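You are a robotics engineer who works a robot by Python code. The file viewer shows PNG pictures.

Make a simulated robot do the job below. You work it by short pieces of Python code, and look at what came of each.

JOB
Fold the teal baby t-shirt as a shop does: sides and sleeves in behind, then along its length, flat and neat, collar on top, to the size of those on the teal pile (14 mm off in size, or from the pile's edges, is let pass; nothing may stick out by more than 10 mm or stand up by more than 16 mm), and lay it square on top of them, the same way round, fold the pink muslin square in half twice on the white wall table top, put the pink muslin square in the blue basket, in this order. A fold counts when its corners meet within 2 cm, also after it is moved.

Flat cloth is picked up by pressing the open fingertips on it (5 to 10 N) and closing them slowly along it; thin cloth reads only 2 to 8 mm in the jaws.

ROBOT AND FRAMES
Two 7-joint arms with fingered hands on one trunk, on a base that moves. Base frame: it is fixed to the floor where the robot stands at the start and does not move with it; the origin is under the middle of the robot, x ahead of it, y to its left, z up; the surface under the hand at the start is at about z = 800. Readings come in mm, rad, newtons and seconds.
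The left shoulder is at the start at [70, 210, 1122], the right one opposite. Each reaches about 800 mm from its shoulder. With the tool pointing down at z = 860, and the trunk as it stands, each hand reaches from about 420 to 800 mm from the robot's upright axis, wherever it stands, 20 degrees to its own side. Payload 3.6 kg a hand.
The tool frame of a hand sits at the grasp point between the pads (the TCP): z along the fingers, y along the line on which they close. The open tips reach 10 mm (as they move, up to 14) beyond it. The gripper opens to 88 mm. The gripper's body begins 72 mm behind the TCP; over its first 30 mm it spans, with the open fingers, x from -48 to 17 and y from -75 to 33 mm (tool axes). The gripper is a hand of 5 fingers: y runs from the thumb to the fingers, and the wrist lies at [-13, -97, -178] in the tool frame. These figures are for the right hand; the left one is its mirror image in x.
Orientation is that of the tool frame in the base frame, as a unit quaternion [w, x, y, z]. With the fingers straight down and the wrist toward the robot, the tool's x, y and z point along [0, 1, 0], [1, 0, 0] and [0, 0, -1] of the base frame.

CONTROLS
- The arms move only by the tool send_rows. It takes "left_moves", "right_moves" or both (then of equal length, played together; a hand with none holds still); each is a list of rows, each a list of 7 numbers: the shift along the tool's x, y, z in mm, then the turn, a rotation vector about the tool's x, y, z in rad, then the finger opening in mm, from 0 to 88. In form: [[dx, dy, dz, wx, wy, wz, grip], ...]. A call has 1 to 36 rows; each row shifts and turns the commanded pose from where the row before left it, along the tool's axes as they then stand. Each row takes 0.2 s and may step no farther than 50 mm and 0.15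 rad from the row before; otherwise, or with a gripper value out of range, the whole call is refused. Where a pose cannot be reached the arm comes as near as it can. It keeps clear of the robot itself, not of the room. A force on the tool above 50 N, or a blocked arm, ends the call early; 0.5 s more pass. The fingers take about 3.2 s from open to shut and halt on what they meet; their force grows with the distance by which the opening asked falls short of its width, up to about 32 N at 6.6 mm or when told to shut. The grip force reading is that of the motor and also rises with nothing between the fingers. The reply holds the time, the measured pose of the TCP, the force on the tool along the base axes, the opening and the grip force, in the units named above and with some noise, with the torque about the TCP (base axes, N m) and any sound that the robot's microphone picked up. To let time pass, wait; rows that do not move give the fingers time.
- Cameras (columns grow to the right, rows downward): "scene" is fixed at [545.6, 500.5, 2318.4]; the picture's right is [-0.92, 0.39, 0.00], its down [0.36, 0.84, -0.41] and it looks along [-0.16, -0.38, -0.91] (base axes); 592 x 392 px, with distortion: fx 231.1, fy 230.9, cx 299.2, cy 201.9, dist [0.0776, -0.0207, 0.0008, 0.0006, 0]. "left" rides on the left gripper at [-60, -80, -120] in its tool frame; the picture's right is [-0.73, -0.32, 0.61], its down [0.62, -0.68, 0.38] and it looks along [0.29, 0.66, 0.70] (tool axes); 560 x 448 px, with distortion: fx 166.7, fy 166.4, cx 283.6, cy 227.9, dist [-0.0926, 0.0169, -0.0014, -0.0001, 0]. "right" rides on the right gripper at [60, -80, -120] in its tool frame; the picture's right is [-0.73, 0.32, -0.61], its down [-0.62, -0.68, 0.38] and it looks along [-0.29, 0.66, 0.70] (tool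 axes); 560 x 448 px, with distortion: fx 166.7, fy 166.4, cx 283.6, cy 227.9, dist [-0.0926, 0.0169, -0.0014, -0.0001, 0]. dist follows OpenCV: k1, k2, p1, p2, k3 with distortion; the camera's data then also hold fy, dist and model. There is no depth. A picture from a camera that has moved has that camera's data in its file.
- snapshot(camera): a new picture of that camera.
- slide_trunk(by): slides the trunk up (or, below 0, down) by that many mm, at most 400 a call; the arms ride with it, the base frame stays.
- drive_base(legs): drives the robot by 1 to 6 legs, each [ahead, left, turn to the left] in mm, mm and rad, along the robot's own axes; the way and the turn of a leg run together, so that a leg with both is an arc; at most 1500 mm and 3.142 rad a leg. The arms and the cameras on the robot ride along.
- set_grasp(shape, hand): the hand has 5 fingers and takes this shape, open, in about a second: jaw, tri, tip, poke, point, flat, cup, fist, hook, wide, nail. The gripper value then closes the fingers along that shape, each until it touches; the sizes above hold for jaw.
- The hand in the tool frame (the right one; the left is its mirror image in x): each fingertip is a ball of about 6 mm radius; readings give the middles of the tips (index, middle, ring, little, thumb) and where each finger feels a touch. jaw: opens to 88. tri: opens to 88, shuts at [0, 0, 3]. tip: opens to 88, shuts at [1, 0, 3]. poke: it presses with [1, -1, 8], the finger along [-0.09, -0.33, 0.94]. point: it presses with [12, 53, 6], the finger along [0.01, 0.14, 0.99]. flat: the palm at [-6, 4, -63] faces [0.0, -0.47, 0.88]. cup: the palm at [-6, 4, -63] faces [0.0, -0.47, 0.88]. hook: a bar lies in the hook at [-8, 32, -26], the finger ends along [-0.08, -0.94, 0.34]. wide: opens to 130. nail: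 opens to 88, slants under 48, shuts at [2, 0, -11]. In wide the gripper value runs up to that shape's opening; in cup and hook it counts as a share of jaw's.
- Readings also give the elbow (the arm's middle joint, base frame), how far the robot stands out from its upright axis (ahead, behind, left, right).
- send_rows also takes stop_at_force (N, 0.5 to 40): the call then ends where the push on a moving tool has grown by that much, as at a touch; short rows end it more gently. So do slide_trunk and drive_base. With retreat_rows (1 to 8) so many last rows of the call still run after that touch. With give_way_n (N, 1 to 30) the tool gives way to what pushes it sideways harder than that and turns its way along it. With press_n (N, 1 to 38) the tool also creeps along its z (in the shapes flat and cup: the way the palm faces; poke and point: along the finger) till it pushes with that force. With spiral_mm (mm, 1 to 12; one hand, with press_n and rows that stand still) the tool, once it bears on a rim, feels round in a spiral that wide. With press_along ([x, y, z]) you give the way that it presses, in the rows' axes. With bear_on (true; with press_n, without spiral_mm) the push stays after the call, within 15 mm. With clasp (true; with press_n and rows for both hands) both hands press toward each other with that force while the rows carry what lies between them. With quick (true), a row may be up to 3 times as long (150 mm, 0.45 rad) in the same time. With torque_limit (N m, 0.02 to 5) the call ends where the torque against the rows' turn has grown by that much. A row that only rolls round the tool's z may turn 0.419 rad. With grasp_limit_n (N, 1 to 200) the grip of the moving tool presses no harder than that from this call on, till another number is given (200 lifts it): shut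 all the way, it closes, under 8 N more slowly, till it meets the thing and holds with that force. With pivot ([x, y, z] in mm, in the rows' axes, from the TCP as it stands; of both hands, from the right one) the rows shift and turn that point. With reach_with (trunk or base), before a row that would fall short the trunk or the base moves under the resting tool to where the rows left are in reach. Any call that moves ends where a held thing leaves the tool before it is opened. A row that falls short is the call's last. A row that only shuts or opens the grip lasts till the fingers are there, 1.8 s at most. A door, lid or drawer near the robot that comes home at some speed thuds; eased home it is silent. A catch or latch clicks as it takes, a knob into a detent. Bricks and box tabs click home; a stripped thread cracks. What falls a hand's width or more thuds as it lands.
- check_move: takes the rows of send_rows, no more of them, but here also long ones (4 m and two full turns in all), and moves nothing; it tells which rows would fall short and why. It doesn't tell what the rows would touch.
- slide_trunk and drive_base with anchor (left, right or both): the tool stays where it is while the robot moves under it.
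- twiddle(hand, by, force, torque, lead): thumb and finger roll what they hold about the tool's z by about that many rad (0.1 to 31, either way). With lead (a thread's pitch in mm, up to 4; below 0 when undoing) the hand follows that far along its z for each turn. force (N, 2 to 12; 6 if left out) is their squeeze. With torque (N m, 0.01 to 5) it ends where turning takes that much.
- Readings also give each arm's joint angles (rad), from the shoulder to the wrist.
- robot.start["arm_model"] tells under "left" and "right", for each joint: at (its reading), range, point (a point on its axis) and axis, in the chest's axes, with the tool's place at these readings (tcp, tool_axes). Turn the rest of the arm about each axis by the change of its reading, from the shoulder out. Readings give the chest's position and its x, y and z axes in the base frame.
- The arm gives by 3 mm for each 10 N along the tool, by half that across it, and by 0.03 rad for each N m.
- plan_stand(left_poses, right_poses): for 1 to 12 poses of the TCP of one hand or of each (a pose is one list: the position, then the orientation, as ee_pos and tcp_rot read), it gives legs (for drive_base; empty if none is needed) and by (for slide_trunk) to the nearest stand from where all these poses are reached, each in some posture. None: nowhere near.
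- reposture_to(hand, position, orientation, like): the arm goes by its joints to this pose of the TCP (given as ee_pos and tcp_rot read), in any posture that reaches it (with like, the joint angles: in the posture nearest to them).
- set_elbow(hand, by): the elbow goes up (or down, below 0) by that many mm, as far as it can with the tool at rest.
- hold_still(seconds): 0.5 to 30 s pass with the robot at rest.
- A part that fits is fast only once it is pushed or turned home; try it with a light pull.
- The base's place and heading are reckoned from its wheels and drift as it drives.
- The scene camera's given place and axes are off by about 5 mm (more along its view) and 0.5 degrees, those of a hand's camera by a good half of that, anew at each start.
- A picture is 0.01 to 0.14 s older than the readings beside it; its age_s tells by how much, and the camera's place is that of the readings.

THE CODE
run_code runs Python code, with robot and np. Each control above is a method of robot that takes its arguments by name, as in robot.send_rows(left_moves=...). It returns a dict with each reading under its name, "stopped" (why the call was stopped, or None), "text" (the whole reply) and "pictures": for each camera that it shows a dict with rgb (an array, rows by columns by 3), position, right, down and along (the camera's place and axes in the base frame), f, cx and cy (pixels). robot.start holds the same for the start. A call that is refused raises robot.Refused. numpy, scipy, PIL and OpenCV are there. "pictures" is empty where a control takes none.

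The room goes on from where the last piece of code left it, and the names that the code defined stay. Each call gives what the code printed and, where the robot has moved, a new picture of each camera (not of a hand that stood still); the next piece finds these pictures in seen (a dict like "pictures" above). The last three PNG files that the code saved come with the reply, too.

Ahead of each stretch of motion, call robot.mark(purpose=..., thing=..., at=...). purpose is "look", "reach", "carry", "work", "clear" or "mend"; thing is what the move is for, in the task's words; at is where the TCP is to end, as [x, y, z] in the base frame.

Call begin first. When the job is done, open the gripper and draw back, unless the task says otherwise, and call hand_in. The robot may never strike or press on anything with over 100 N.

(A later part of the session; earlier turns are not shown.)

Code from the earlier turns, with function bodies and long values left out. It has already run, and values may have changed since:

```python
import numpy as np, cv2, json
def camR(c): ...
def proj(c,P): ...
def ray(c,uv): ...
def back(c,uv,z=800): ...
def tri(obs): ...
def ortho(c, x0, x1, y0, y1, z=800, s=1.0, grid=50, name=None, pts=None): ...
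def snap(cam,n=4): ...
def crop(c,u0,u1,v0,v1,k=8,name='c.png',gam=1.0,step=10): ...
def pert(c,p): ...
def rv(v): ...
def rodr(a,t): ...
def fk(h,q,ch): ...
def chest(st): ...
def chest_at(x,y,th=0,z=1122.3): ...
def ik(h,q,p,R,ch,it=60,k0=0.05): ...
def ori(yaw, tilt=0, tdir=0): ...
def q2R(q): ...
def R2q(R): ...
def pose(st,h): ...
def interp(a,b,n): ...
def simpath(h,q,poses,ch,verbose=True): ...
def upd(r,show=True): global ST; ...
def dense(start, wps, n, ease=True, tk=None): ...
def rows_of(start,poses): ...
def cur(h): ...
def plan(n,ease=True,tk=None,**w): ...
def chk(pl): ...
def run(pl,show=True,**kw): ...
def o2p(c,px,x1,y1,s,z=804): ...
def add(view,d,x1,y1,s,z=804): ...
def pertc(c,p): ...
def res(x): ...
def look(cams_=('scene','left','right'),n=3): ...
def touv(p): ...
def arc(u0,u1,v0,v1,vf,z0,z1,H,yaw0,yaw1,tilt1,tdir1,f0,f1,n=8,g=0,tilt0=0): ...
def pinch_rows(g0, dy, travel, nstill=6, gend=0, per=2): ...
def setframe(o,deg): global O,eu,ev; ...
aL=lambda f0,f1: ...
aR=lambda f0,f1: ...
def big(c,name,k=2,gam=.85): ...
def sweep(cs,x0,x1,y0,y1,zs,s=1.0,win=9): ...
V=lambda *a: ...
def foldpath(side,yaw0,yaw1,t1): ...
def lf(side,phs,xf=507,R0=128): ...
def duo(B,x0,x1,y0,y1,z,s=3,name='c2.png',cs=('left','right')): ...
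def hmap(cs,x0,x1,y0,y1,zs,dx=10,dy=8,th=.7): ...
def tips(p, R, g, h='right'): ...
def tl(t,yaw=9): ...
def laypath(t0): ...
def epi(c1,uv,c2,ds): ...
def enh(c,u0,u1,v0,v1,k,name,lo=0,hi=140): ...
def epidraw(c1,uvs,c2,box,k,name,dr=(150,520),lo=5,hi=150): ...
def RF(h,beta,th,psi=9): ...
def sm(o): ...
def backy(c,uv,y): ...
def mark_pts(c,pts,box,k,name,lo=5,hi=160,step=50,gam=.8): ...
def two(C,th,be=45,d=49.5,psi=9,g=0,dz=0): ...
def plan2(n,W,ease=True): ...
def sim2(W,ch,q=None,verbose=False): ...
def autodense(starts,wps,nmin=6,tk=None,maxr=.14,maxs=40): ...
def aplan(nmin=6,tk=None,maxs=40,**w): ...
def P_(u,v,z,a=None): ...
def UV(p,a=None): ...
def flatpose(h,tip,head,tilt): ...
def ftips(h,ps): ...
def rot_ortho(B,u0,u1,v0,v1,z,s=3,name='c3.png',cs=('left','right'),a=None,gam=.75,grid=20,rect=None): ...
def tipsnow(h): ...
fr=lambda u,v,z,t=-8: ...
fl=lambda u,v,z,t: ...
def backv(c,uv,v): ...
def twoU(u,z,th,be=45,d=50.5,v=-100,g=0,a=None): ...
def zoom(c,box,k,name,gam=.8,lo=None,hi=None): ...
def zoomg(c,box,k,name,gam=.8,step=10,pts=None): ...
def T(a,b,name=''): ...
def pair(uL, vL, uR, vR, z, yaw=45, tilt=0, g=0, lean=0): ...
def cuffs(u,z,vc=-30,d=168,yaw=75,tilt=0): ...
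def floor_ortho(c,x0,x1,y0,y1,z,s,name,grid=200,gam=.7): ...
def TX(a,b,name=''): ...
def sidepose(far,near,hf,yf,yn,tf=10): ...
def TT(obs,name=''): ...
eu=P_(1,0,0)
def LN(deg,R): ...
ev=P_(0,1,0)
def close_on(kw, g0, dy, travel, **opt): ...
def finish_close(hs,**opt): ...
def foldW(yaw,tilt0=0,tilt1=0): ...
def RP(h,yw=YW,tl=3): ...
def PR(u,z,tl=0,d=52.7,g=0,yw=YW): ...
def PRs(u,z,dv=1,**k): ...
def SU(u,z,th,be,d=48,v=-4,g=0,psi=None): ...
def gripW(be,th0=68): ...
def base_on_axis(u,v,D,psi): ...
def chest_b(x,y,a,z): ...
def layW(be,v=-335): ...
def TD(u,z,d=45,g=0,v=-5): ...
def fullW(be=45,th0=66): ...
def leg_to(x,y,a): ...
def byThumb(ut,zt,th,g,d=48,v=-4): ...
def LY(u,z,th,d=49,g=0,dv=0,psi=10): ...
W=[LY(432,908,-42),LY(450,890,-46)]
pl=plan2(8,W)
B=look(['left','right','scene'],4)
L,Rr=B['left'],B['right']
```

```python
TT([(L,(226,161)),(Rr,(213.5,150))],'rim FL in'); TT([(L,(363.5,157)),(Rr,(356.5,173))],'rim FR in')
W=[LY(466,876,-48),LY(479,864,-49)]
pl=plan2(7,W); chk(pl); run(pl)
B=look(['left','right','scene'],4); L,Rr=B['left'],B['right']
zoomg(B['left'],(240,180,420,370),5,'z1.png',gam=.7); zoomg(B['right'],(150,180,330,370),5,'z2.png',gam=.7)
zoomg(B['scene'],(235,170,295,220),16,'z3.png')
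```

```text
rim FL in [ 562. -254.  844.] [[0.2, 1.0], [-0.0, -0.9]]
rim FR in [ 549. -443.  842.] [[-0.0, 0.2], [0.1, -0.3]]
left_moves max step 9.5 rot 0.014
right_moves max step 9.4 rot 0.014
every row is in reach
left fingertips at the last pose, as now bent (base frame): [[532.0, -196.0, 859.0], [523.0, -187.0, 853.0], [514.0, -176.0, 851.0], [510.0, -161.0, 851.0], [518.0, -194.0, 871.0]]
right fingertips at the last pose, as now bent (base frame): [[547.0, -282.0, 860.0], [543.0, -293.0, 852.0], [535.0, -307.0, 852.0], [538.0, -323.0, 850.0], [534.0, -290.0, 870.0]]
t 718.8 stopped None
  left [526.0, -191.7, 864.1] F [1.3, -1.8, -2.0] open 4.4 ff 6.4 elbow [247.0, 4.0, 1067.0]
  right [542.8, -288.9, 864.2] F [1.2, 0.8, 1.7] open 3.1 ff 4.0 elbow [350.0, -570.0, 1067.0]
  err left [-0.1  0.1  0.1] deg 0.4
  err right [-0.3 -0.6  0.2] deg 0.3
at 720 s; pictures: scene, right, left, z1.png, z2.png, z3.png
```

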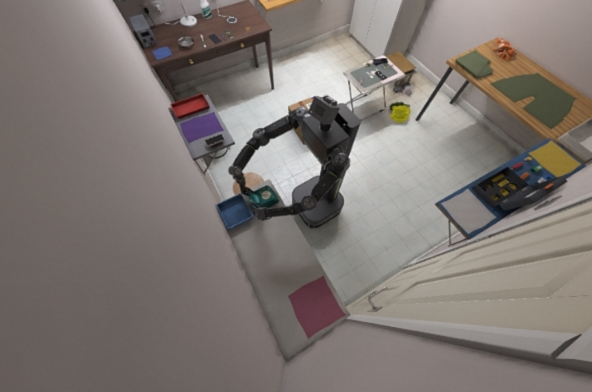

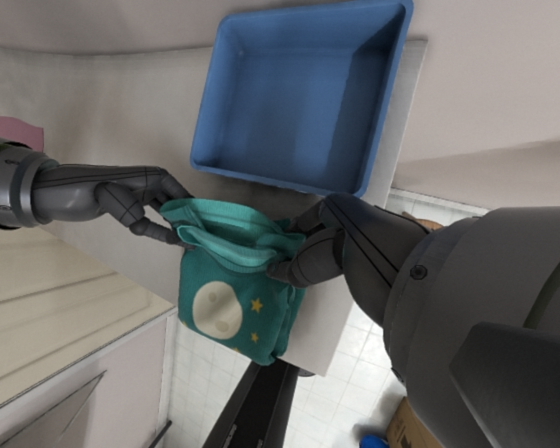

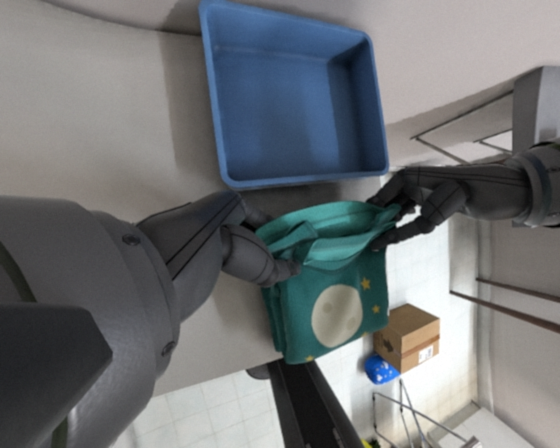

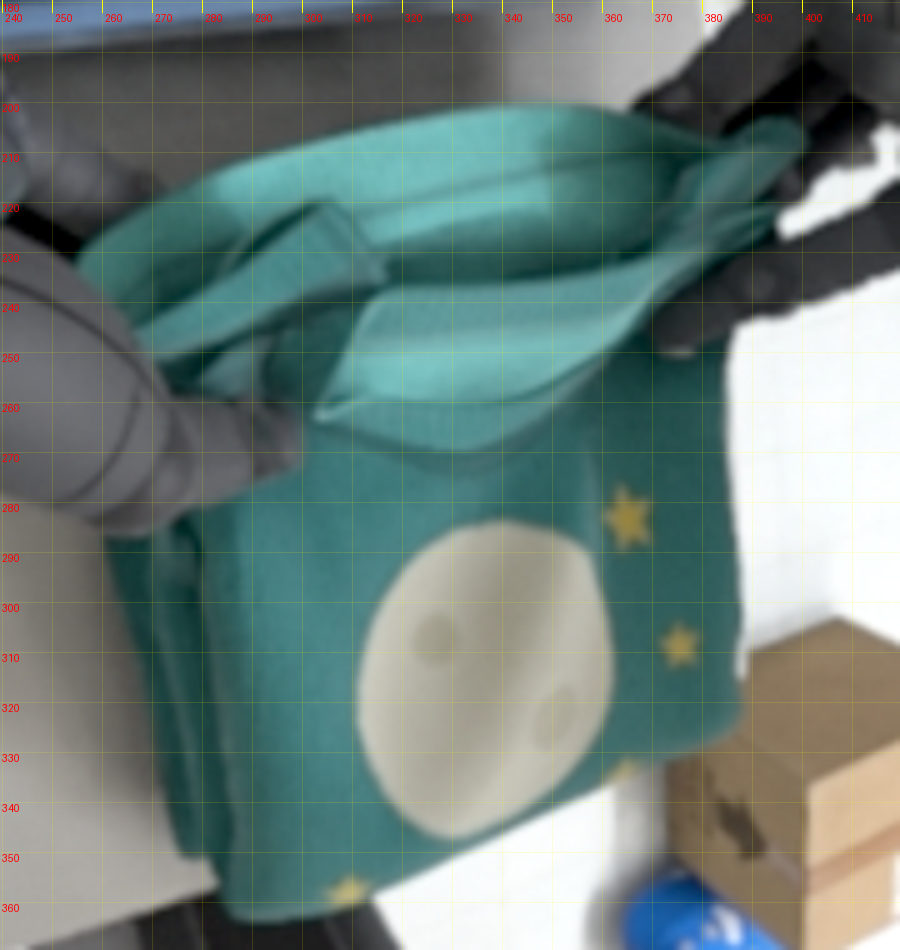

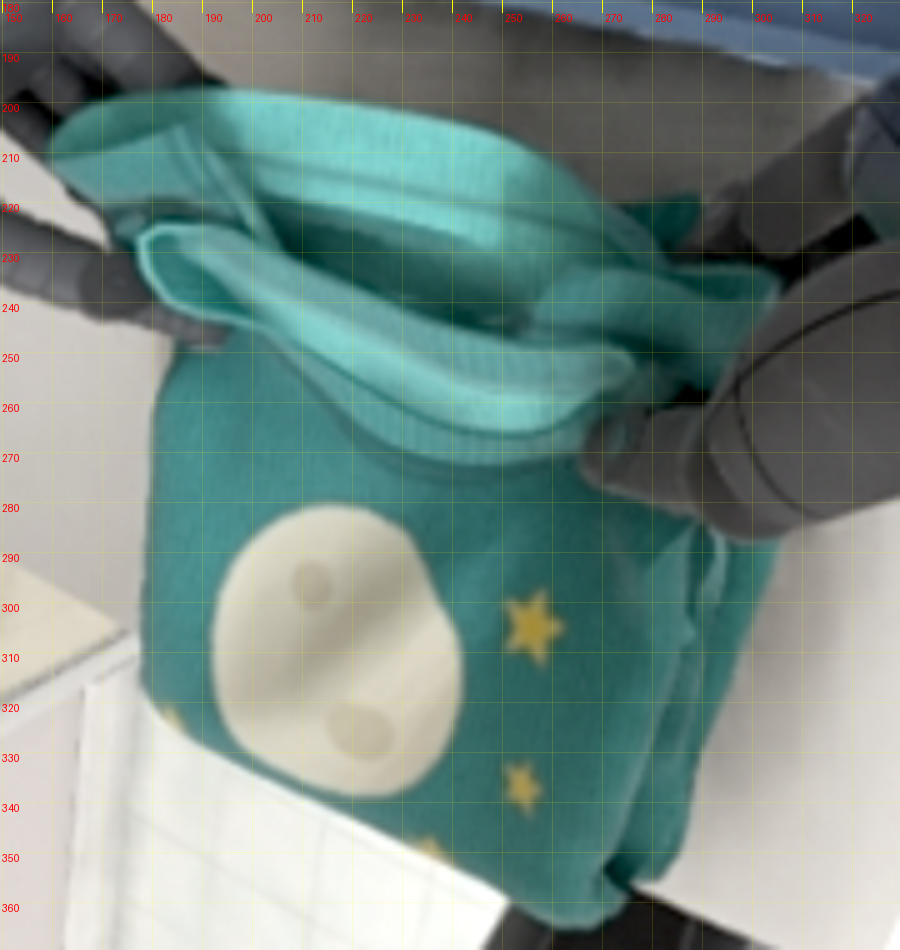

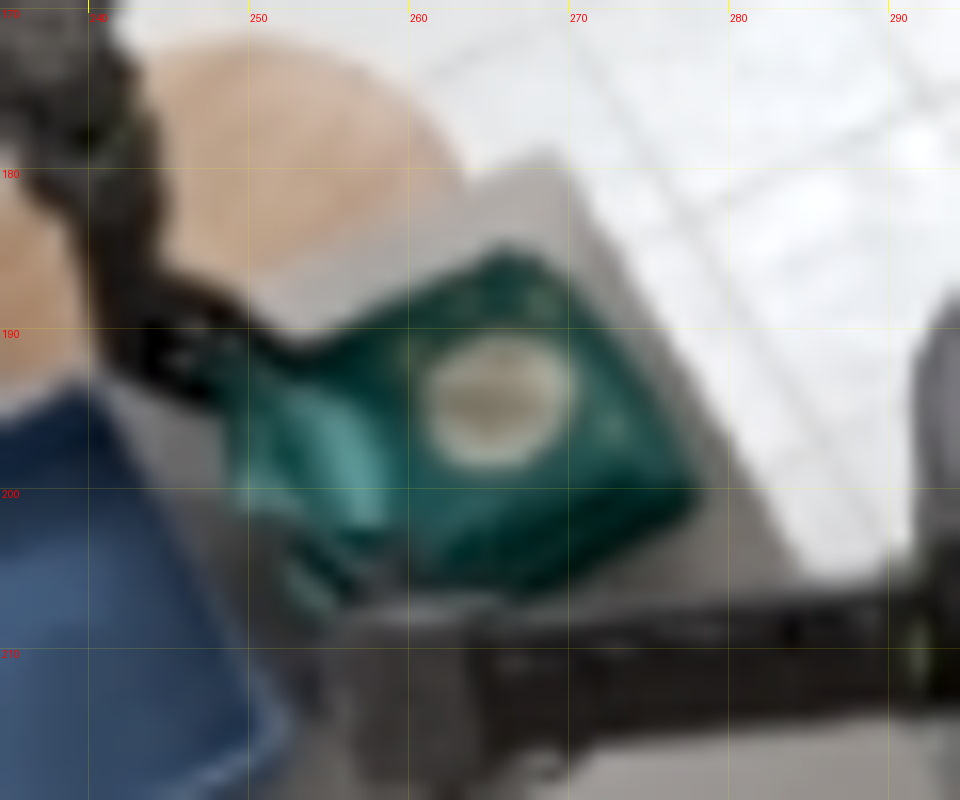

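```python
TT([(L,(365.3,283)),(Rr,(256,305.2))],'star (ref 425,-373)')
TT([(L,(375.5,308.7)),(Rr,(254,337.2))],'small star (ref 394,-381)')
TT([(L,(326.7,307.8)),(Rr,(212,296.7))],'upper crater (ref 415,-313)')
TT([(L,(350.5,323)),(Rr,(221.7,326))],'lower crater (ref 391,-335)')
TT([(L,(309.3,357.8)),(Rr,(183.7,323.5))],'BL star (ref 369,-293)')
TT([(L,(364.5,333.5)),(Rr,(235.3,349.5))],'BR star (ref 365,-358)')
rot_ortho(B,310,540,-440,-230,[850,850],s=2.6,name='o.png')
print(tipsnow('left'),tipsnow('right'))
```

```text
star (ref 425,-373) [ 424. -371.  864.] [[0.4, 0.8], [0.3, -1.0]]
small star (ref 394,-381) [ 392. -376.  870.] [[0.4, 0.6], [0.3, -0.8]]
upper crater (ref 415,-313) [ 415. -319.  864.] [[0.1, 0.2], [0.1, -0.2]]
lower crater (ref 391,-335) [ 392. -340.  872.] [[0.2, 0.5], [0.2, -0.5]]
BL star (ref 369,-293) [ 372. -288.  871.] [[0.2, 0.5], [0.2, -0.4]]
BR star (ref 365,-358) [ 368. -358.  869.] [[0.2, 0.4], [0.2, -0.5]]
[[485.5, -294.4, 858.5], [476.8, -284.5, 853.0], [470.2, -272.5, 850.6], [469.7, -254.5, 851.0], [471.0, -289.3, 870.7]] [[483.5, -381.1, 858.9], [477.2, -391.7, 851.5], [466.3, -403.2, 851.0], [466.9, -420.5, 850.9], [468.5, -386.9, 870.0]]
at 720 s; pictures: o.png
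```

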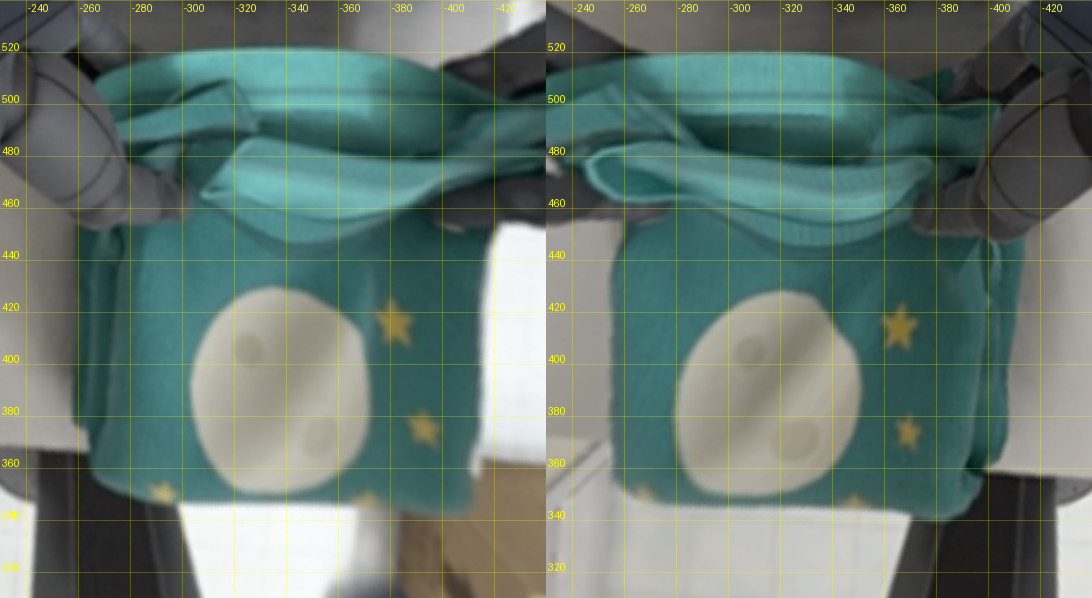

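```python
def byMid(um,zm,th,g,out):
    w=LY(479,864,th,g=g); o={}
    for h,s in (('left',1),('right',-1)):
        p,R,_=w[h]; t=UV(tips(p,R,g,h))[1]
        o[h]=(p+eu*(um+s*0.8-t[0])+V(0,0,zm-t[2])+ev*s*out,R,g)
    return o
Wr=[byMid(484,852,-45,20,1),byMid(503,849,-36,38,10),byMid(521,851,-27,50,27),byMid(520,872,-22,54,48),byMid(500,915,-18,54,55)]
for w in Wr:
    p,R,g=w['right']; print(UV(p).round(),UV(tips(p,R,g)).round().tolist(),[UV(p+R@V(*x)).round().tolist() for x in ((15,35,-50),(-22,g/2+19,-20),(-45,30,-60))])
pl=plan(15,ease=False,tk=[0,3.5,7.5,11,13,15],**{h:[w[h] for w in Wr] for h in ('left','right')}); chk(pl)
```

```text
[ 478. -388.  869.] [[490.0, -382.0, 858.0], [483.0, -392.0, 852.0], [479.0, -404.0, 846.0], [479.0, -421.0, 845.0], [465.0, -386.0, 880.0]] [[536.0, -411.0, 878.0], [498.0, -418.0, 849.0], [508.0, -462.0, 858.0]]
[ 487. -397.  870.] [[507.0, -391.0, 856.0], [502.0, -401.0, 849.0], [499.0, -413.0, 843.0], [499.0, -430.0, 842.0], [465.0, -395.0, 885.0]] [[543.0, -420.0, 888.0], [517.0, -427.0, 848.0], [518.0, -471.0, 864.0]]
[ 496. -414.  872.] [[524.0, -408.0, 859.0], [520.0, -418.0, 851.0], [518.0, -430.0, 844.0], [518.0, -448.0, 843.0], [467.0, -412.0, 886.0]] [[549.0, -437.0, 899.0], [535.0, -444.0, 853.0], [528.0, -488.0, 872.0]]
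[ 492. -435.  892.] [[523.0, -429.0, 880.0], [519.0, -439.0, 872.0], [517.0, -451.0, 865.0], [518.0, -469.0, 864.0], [460.0, -433.0, 904.0]] [[542.0, -458.0, 923.0], [534.0, -465.0, 875.0], [524.0, -509.0, 894.0]]
[ 470. -442.  933.] [[502.0, -437.0, 923.0], [499.0, -446.0, 915.0], [498.0, -458.0, 908.0], [498.0, -476.0, 907.0], [438.0, -440.0, 942.0]] [[518.0, -465.0, 967.0], [514.0, -472.0, 919.0], [502.0, -516.0, 938.0]]
left_moves max step 27.1 rot 0.045
right_moves max step 27.5 rot 0.045
every row is in reach
left fingertips at the last pose, as now bent (base frame): [[515.0, -143.0, 932.0], [511.0, -134.0, 923.0], [502.0, -123.0, 918.0], [499.0, -107.0, 917.0], [498.0, -143.0, 935.0]]
right fingertips at the last pose, as now bent (base frame): [[552.0, -336.0, 931.0], [552.0, -347.0, 923.0], [545.0, -360.0, 917.0], [550.0, -377.0, 916.0], [535.0, -345.0, 933.0]]
at 723 s; pictures: scene
```

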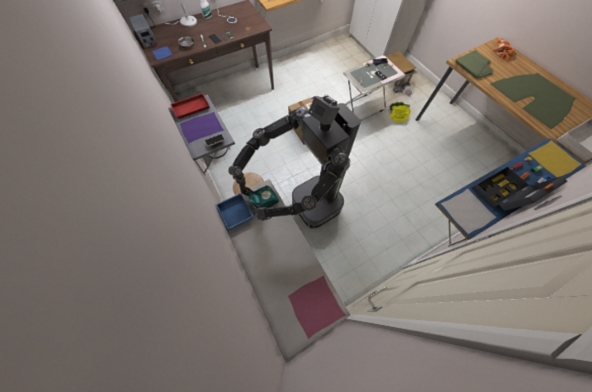

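```python
Wr=[byMid(484,852,-45,20,1),byMid(502,850,-36,38,10),byMid(516,854,-27,50,29)]
pl=plan(12,ease=False,tk=[0,3.5,7.5,12],**{h:[w[h] for w in Wr] for h in ('left','right')})
robot.mark(purpose='clear',thing='folded teal baby t-shirt on the teal pile',at=P_(492,-336,876).round().tolist())
run(pl)
B=look(['left','right','scene'],4); L,Rr=B['left'],B['right']
zoomg(B['left'],(240,170,430,370),5,'z1.png',gam=.7); zoomg(B['right'],(140,170,330,370),5,'z2.png',gam=.7)
rot_ortho(B,310,560,-440,-230,[855,855],s=2.6,name='o.png')
```

```text
t 726.0 stopped None
  left [532.7, -160.8, 876.6] F [1.8, -2.1, -1.7] open 50.3 ff 0.1 elbow [207.0, 65.0, 1068.0]
  right [561.7, -313.5, 875.5] F [1.0, 0.7, 1.5] open 49.3 ff 0.1 elbow [334.0, -639.0, 1068.0]
  err left [-0.7  0.   1.1] deg 0.4
  err right [0.  0.7 0. ] deg 0.4
at 727 s; pictures: scene, right, left, z1.png, z2.png, o.png
```

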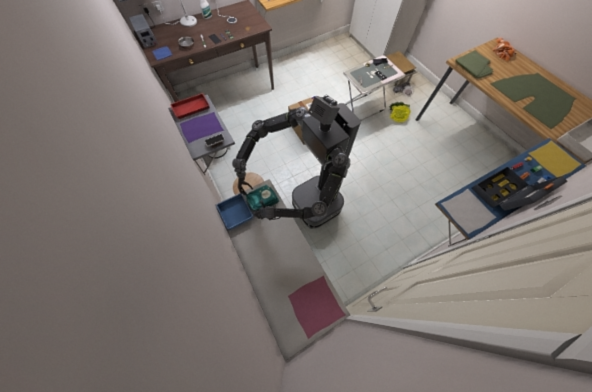

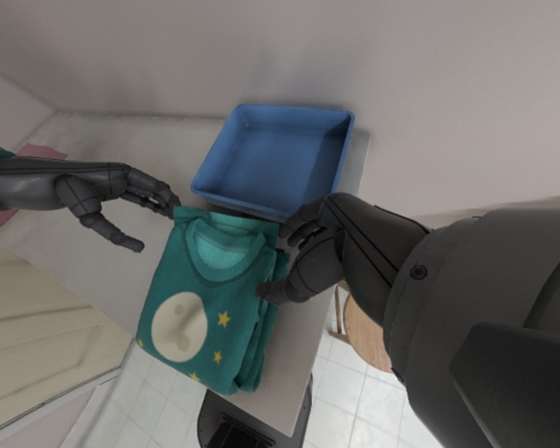

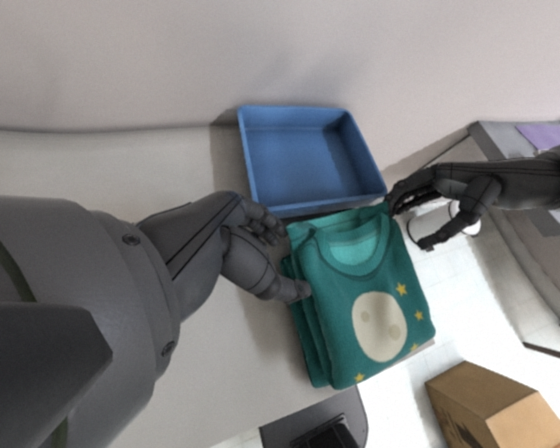

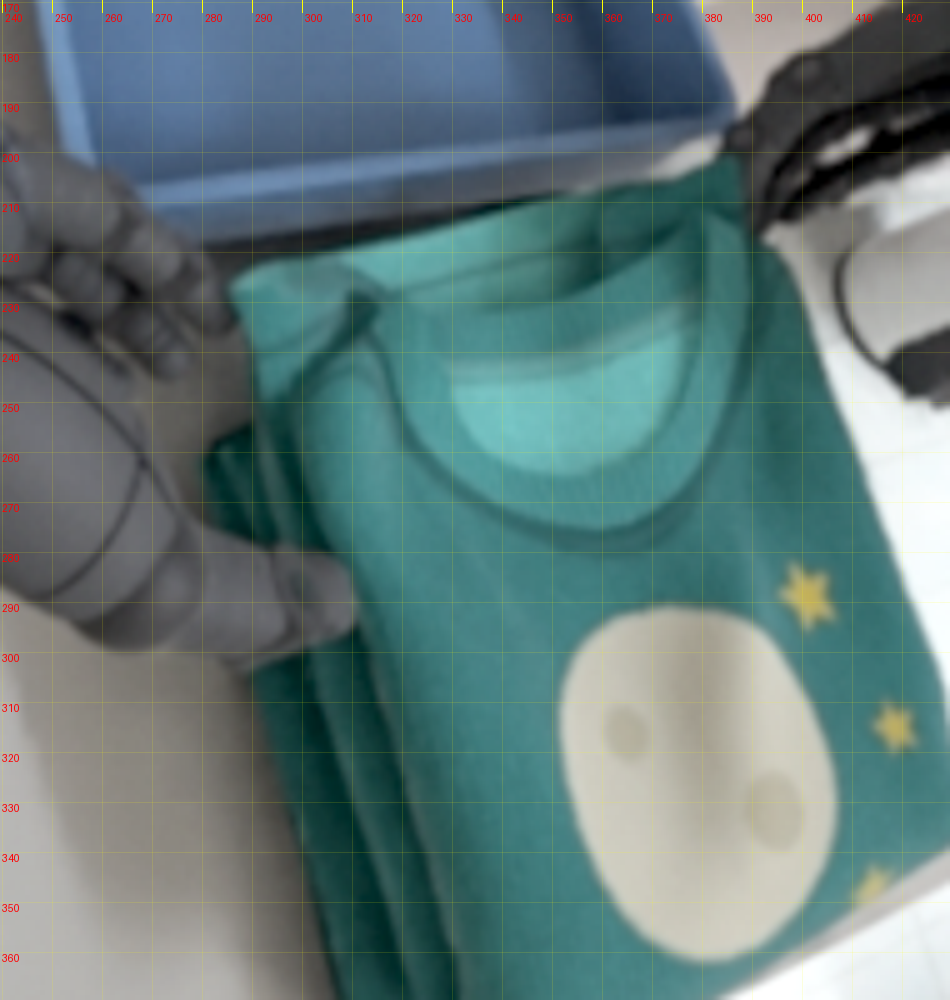

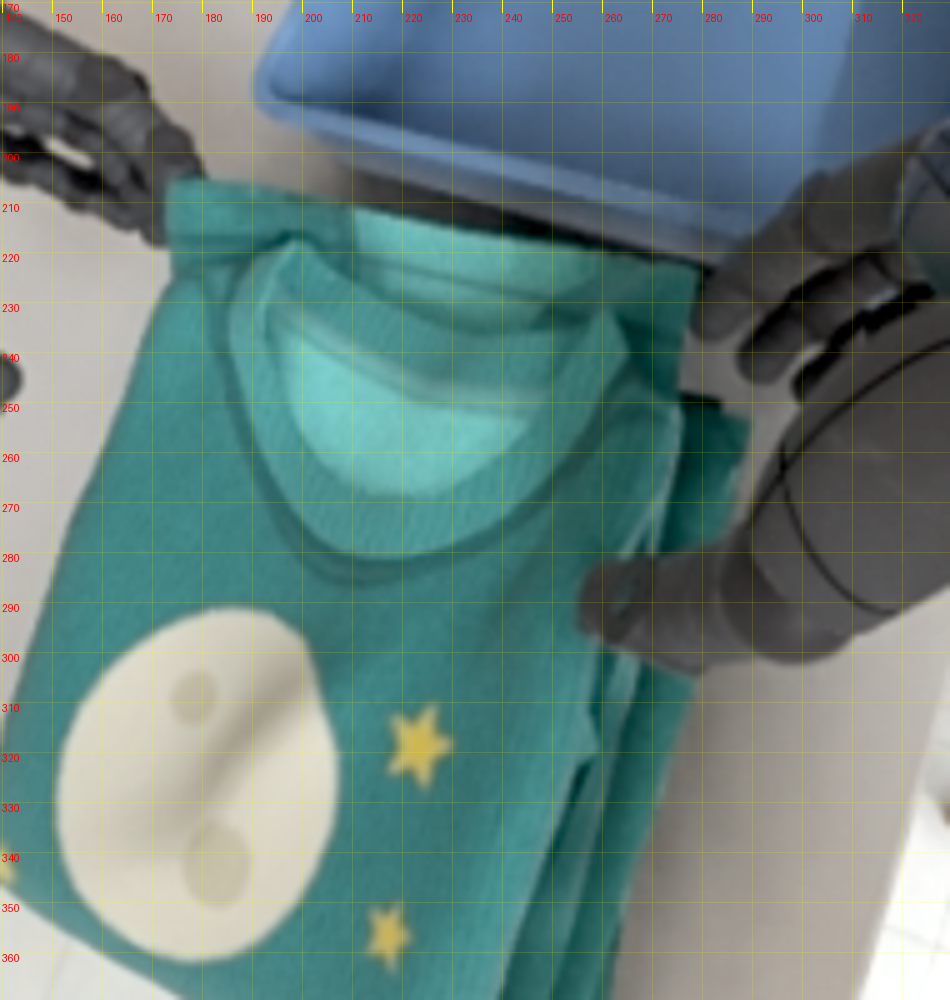

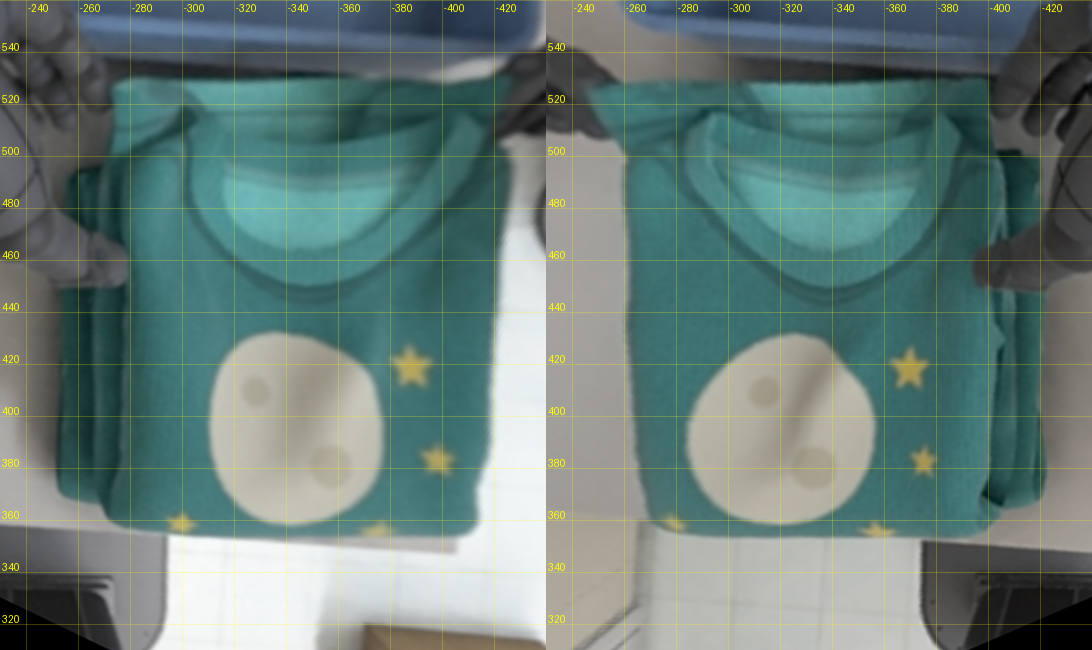

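```python
zoomg(B['left'],(265,185,415,290),7,'z1.png',gam=.65); zoomg(B['right'],(160,190,310,295),7,'z2.png',gam=.65)
TT([(L,(285.5,226.5)),(Rr,(173.5,206))],'hem L corner')
TT([(L,(387,200.5)),(Rr,(279,223))],'hem R corner')
TT([(L,(311,228.5)),(Rr,(198,216))],'neck L')
TT([(L,(381,211.5)),(Rr,(261.5,231))],'neck R')
TT([(L,(298.5,247)),(Rr,(175,226))],'shoulder L')
TT([(L,(396,221)),(Rr,(275.5,250))],'shoulder R')
TT([(L,(401.3,289)),(Rr,(223.3,318.7))],'star (ref 425,-373)')
TT([(L,(418.5,315)),(Rr,(217,356.7))],'small star (ref 394,-381)')
TT([(L,(364.7,316.5)),(Rr,(178.3,309.3))],'upper crater (ref 415,-313)')
TT([(L,(394.7,331.7)),(Rr,(182.7,342.5))],'lower crater (ref 391,-335)')
print(tipsnow('left'),tipsnow('right'),UV(L['position']),UV(Rr['position']))
```

```text
hem L corner [ 521. -268.  874.] [[0.3, 1.1], [0.2, -0.9]]
hem R corner [ 525. -405.  874.] [[0.0, 0.2], [0.1, -0.2]]
neck L [ 517. -299.  862.] [[-0.0, -0.1], [-0.0, 0.1]]
neck R [ 513. -389.  873.] [[0.0, 0.2], [0.0, -0.2]]
shoulder L [ 498. -277.  867.] [[0.4, 1.3], [0.3, -1.0]]
shoulder R [ 498. -408.  870.] [[-0.1, -0.2], [-0.1, 0.3]]
star (ref 425,-373) [ 423. -376.  868.] [[0.1, 0.2], [0.1, -0.2]]
small star (ref 394,-381) [ 391. -382.  871.] [[0.3, 0.3], [0.2, -0.4]]
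upper crater (ref 415,-313) [ 413. -322.  865.] [[0.1, 0.2], [0.1, -0.1]]
lower crater (ref 391,-335) [ 390. -345.  872.] [[0.1, 0.2], [0.1, -0.2]]
[[519.8, -266.4, 862.8], [515.1, -255.9, 855.7], [513.3, -241.8, 846.8], [515.6, -225.9, 846.6], [462.9, -261.1, 889.6]] [[518.9, -409.0, 862.9], [515.0, -419.8, 852.8], [511.9, -431.2, 847.7], [513.1, -448.2, 845.5], [463.7, -412.0, 887.8]] [ 479.7 -223.3 1027.6] [ 478.  -449.7 1026.2]
at 727 s; pictures: z1.png, z2.png
```

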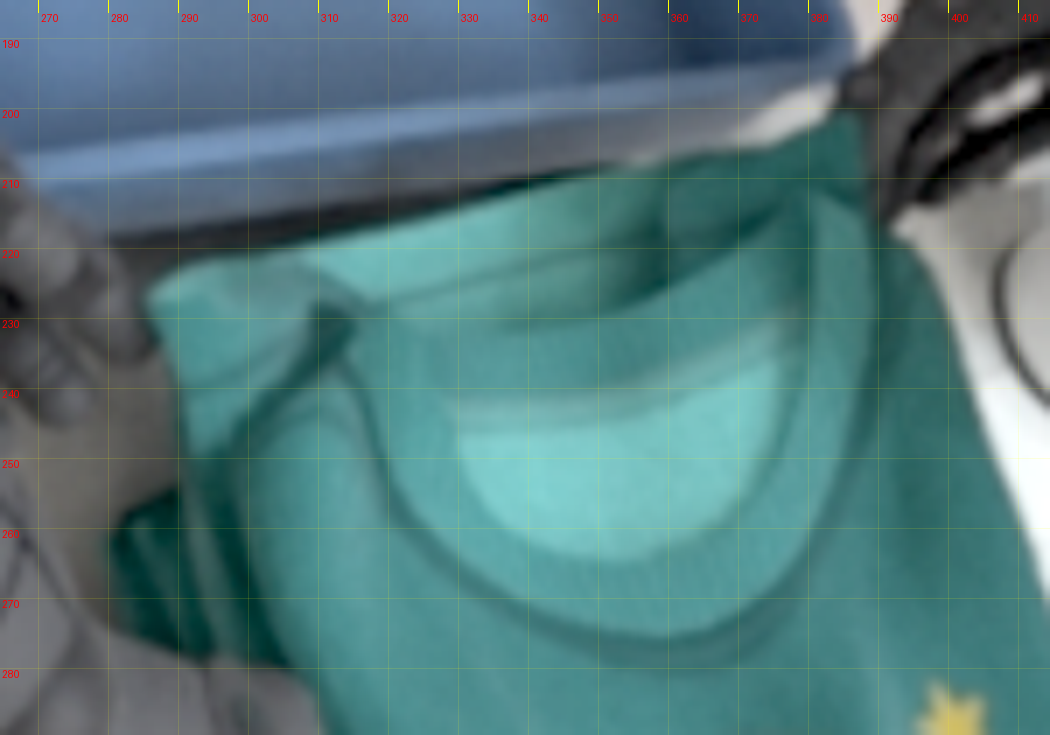

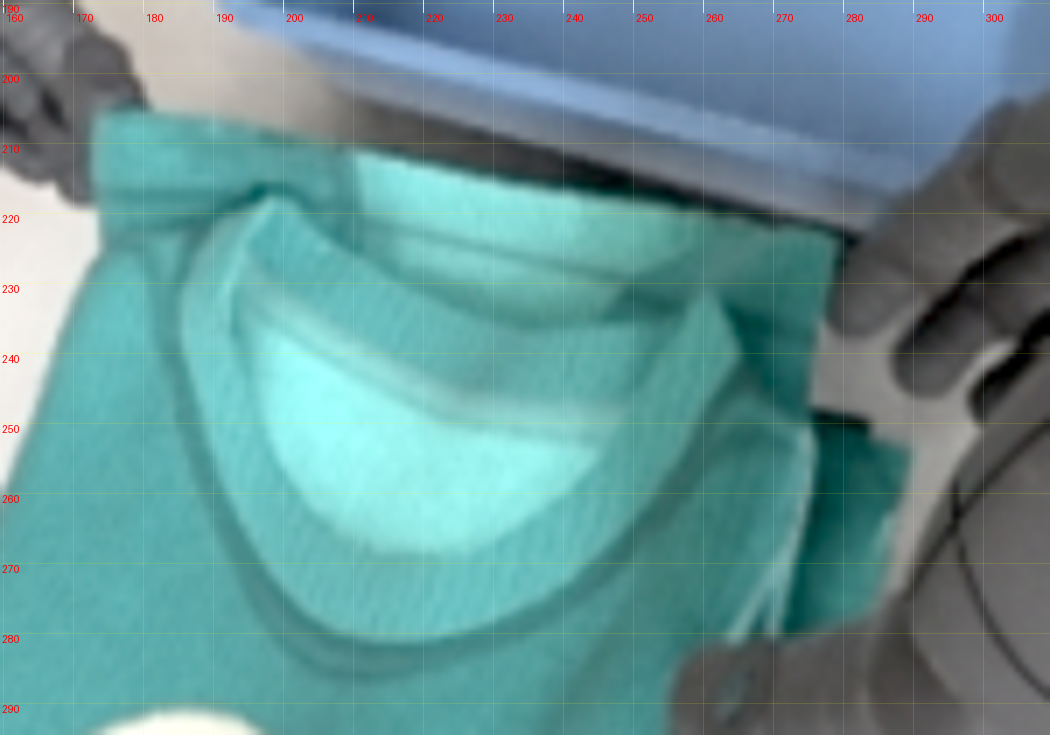

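```python
def byIdx(ui,zi,th,g,di,vc=-339):
    w=LY(479,864,th,g=g); o={}
    for h,s in (('left',1),('right',-1)):
        p,R,_=w[h]; t=UV(tips(p,R,g,h))[0]
        o[h]=(p+eu*(ui+s*0.5-t[0])+V(0,0,zi-t[2])+ev*(vc+s*di-t[1]),R,g)
    return o
W=[byIdx(515,860,-28,46,60,-338),byIdx(509,858,-31,38,45)]
for w in W:
    p,R,g=w['right']; print(UV(p).round(),UV(tips(p,R,g)).round().tolist(),[UV(p+R@V(*x)).round().tolist() for x in ((15,35,-50),(-22,g/2+19,-20),(-45,30,-60))])
pl=plan2(7,W); chk(pl)
robot.mark(purpose='mend',thing='teal baby t-shirt (regrip to even out its two halves)',at=P_(492,-339,876).round().tolist())
run(pl,grasp_limit_n=9)
B=look(['left','right'],4); L,Rr=B['left'],B['right']
zoomg(B['left'],(245,175,425,310),6,'z1.png',gam=.65); zoomg(B['right'],(140,175,320,310),6,'z2.png',gam=.65)
rot_ortho(B,420,560,-440,-230,[870,870],s=2.6,name='o.png'); print(tipsnow('left'),tipsnow('right'))
```

```text
[ 489. -403.  873.] [[515.0, -398.0, 860.0], [510.0, -408.0, 852.0], [507.0, -420.0, 845.0], [508.0, -437.0, 845.0], [462.0, -402.0, 886.0]] [[541.0, -426.0, 898.0], [525.0, -434.0, 854.0], [521.0, -477.0, 872.0]]
[ 487. -389.  871.] [[509.0, -384.0, 858.0], [504.0, -394.0, 851.0], [501.0, -406.0, 844.0], [501.0, -423.0, 843.0], [464.0, -388.0, 883.0]] [[541.0, -413.0, 893.0], [519.0, -420.0, 851.0], [519.0, -463.0, 867.0]]
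left_moves max step 7.2 rot 0.019
right_moves max step 6.7 rot 0.019
every row is in reach
left fingertips at the last pose, as now bent (base frame): [[561.0, -191.0, 854.0], [554.0, -182.0, 847.0], [549.0, -170.0, 840.0], [548.0, -153.0, 838.0], [506.0, -196.0, 884.0]]
right fingertips at the last pose, as now bent (base frame): [[577.0, -280.0, 856.0], [574.0, -291.0, 847.0], [573.0, -303.0, 842.0], [577.0, -319.0, 840.0], [524.0, -293.0, 885.0]]
t 732.0 stopped None
  left [533.8, -189.9, 870.4] F [1.7, -0.8, -1.8] open 38.1 ff 0.1 elbow [222.0, 45.0, 1064.0]
  right [551.9, -289.6, 870.9] F [0.4, 0.4, 3.2] open 38.1 ff 0.1 elbow [340.0, -620.0, 1065.0]
  err left [-0.1 -0.4 -0.1] deg 0.1
  err right [-0.2 -0.3  0.4] deg 0.6
[[509.4, -295.6, 858.6], [505.1, -284.0, 850.8], [500.9, -272.2, 843.2], [503.3, -255.5, 842.3], [464.4, -288.9, 882.8]] [[507.5, -384.6, 859.4], [503.8, -394.5, 850.7], [500.0, -407.4, 845.2], [500.5, -423.2, 843.4], [462.8, -386.8, 883.2]]
at 732 s; pictures: scene, right, left, z1.png, z2.png, o.png
```

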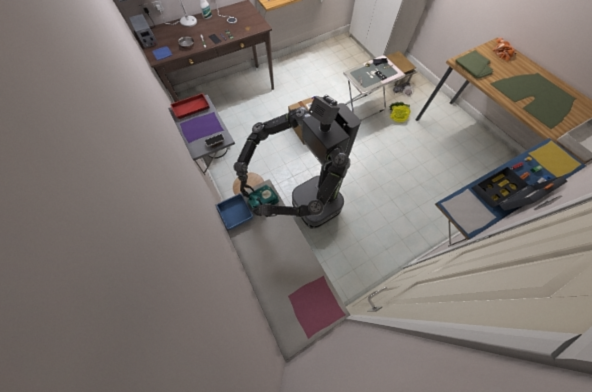

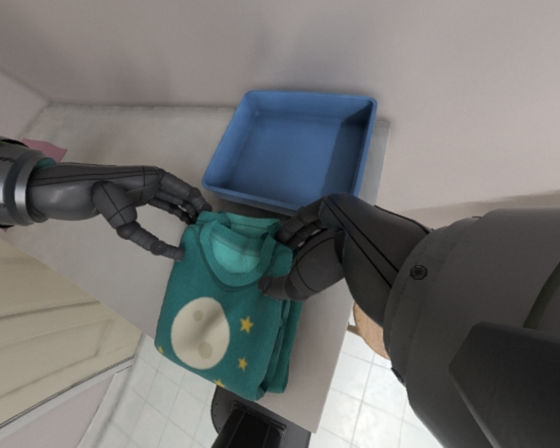

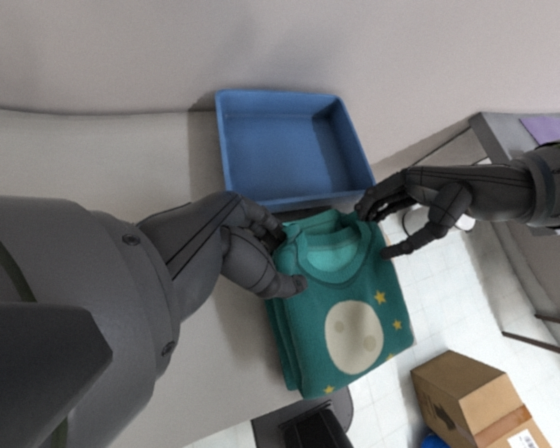

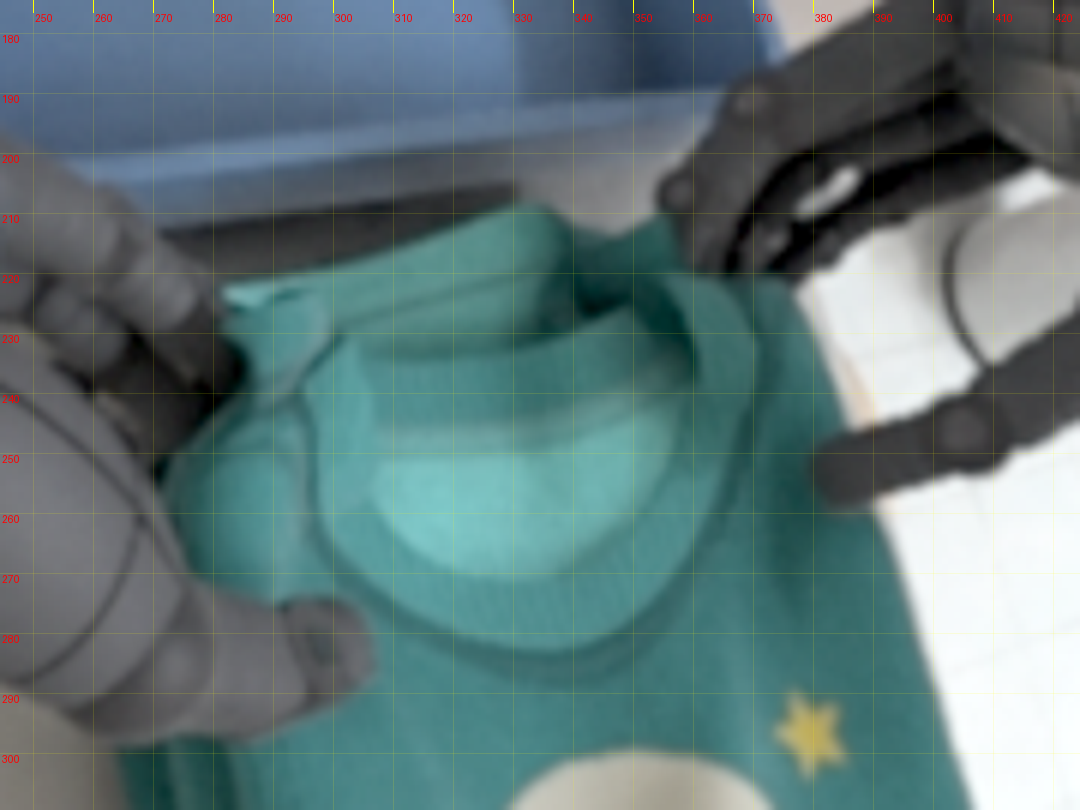

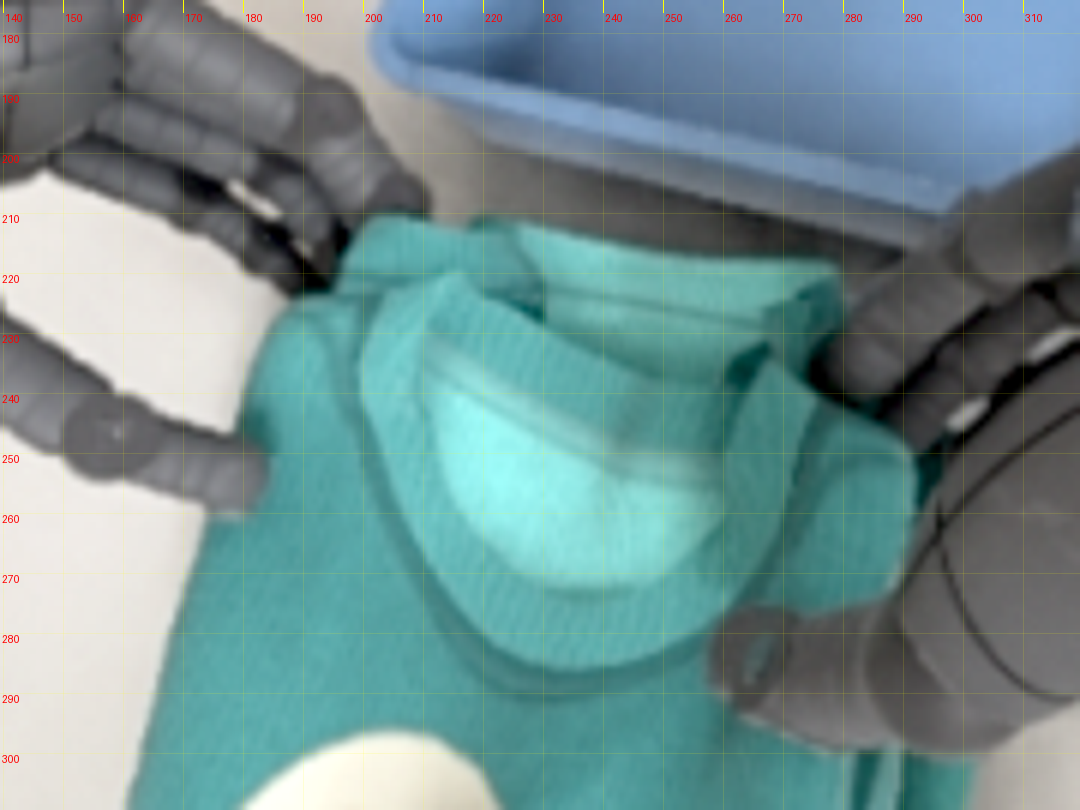

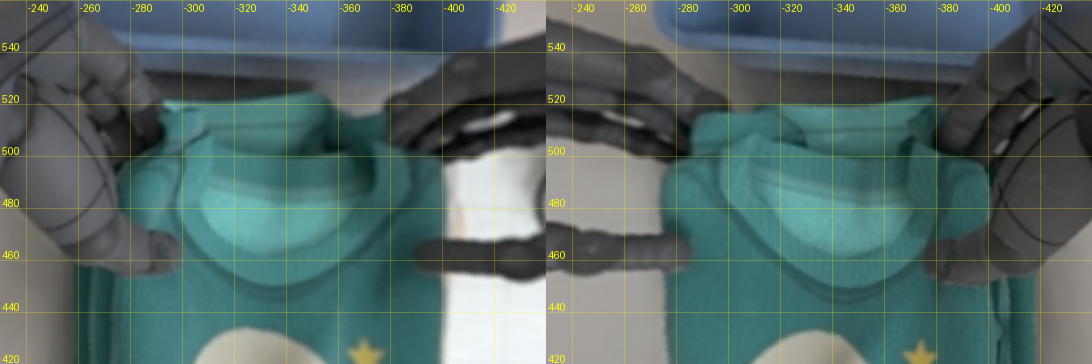

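```python
W=[byIdx(516,860,-29,44,62,-337),byIdx(519,858,-27,48,78,-337),byIdx(515,866,-23,50,98,-337),byIdx(485,915,-12,50,100,-337),byIdx(430,945,5,50,92,-337)]
pl=plan2(17,W); chk(pl); run(pl)
B=look(['left','right','scene'],4); L,Rr=B['left'],B['right']
big(L,'l.png'); big(Rr,'r.png')
rot_ortho(B,310,560,-440,-230,[855,855],s=2.6,name='o.png'); print(UV(L['position']),UV(Rr['position']))
```

```text
left_moves max step 16.4 rot 0.064
right_moves max step 16.5 rot 0.064
every row is in reach
left fingertips at the last pose, as now bent (base frame): [[463.0, -159.0, 945.0], [462.0, -149.0, 935.0], [461.0, -137.0, 927.0], [460.0, -120.0, 927.0], [413.0, -164.0, 937.0]]
right fingertips at the last pose, as now bent (base frame): [[497.0, -341.0, 945.0], [500.0, -350.0, 936.0], [503.0, -363.0, 929.0], [508.0, -378.0, 927.0], [449.0, -353.0, 938.0]]
t 735.8 stopped None
  left [437.8, -157.6, 942.2] F [2.3, -1.5, -1.3] open 48.6 ff 0.1 elbow [92.0, 147.0, 1072.0]
  right [474.9, -350.2, 942.0] F [0.8, 1.0, 0.6] open 49.3 ff 0.0 elbow [257.0, -756.0, 1072.0]
  err left [-0.2  0.5  0.3] deg 0.2
  err right [ 0.8 -0.1  0.1] deg 0.6
[ 308.2 -201.  1062.2] [ 308.9 -467.7 1063.6]
at 736 s; pictures: scene, right, left, l.png, r.png, o.png
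```

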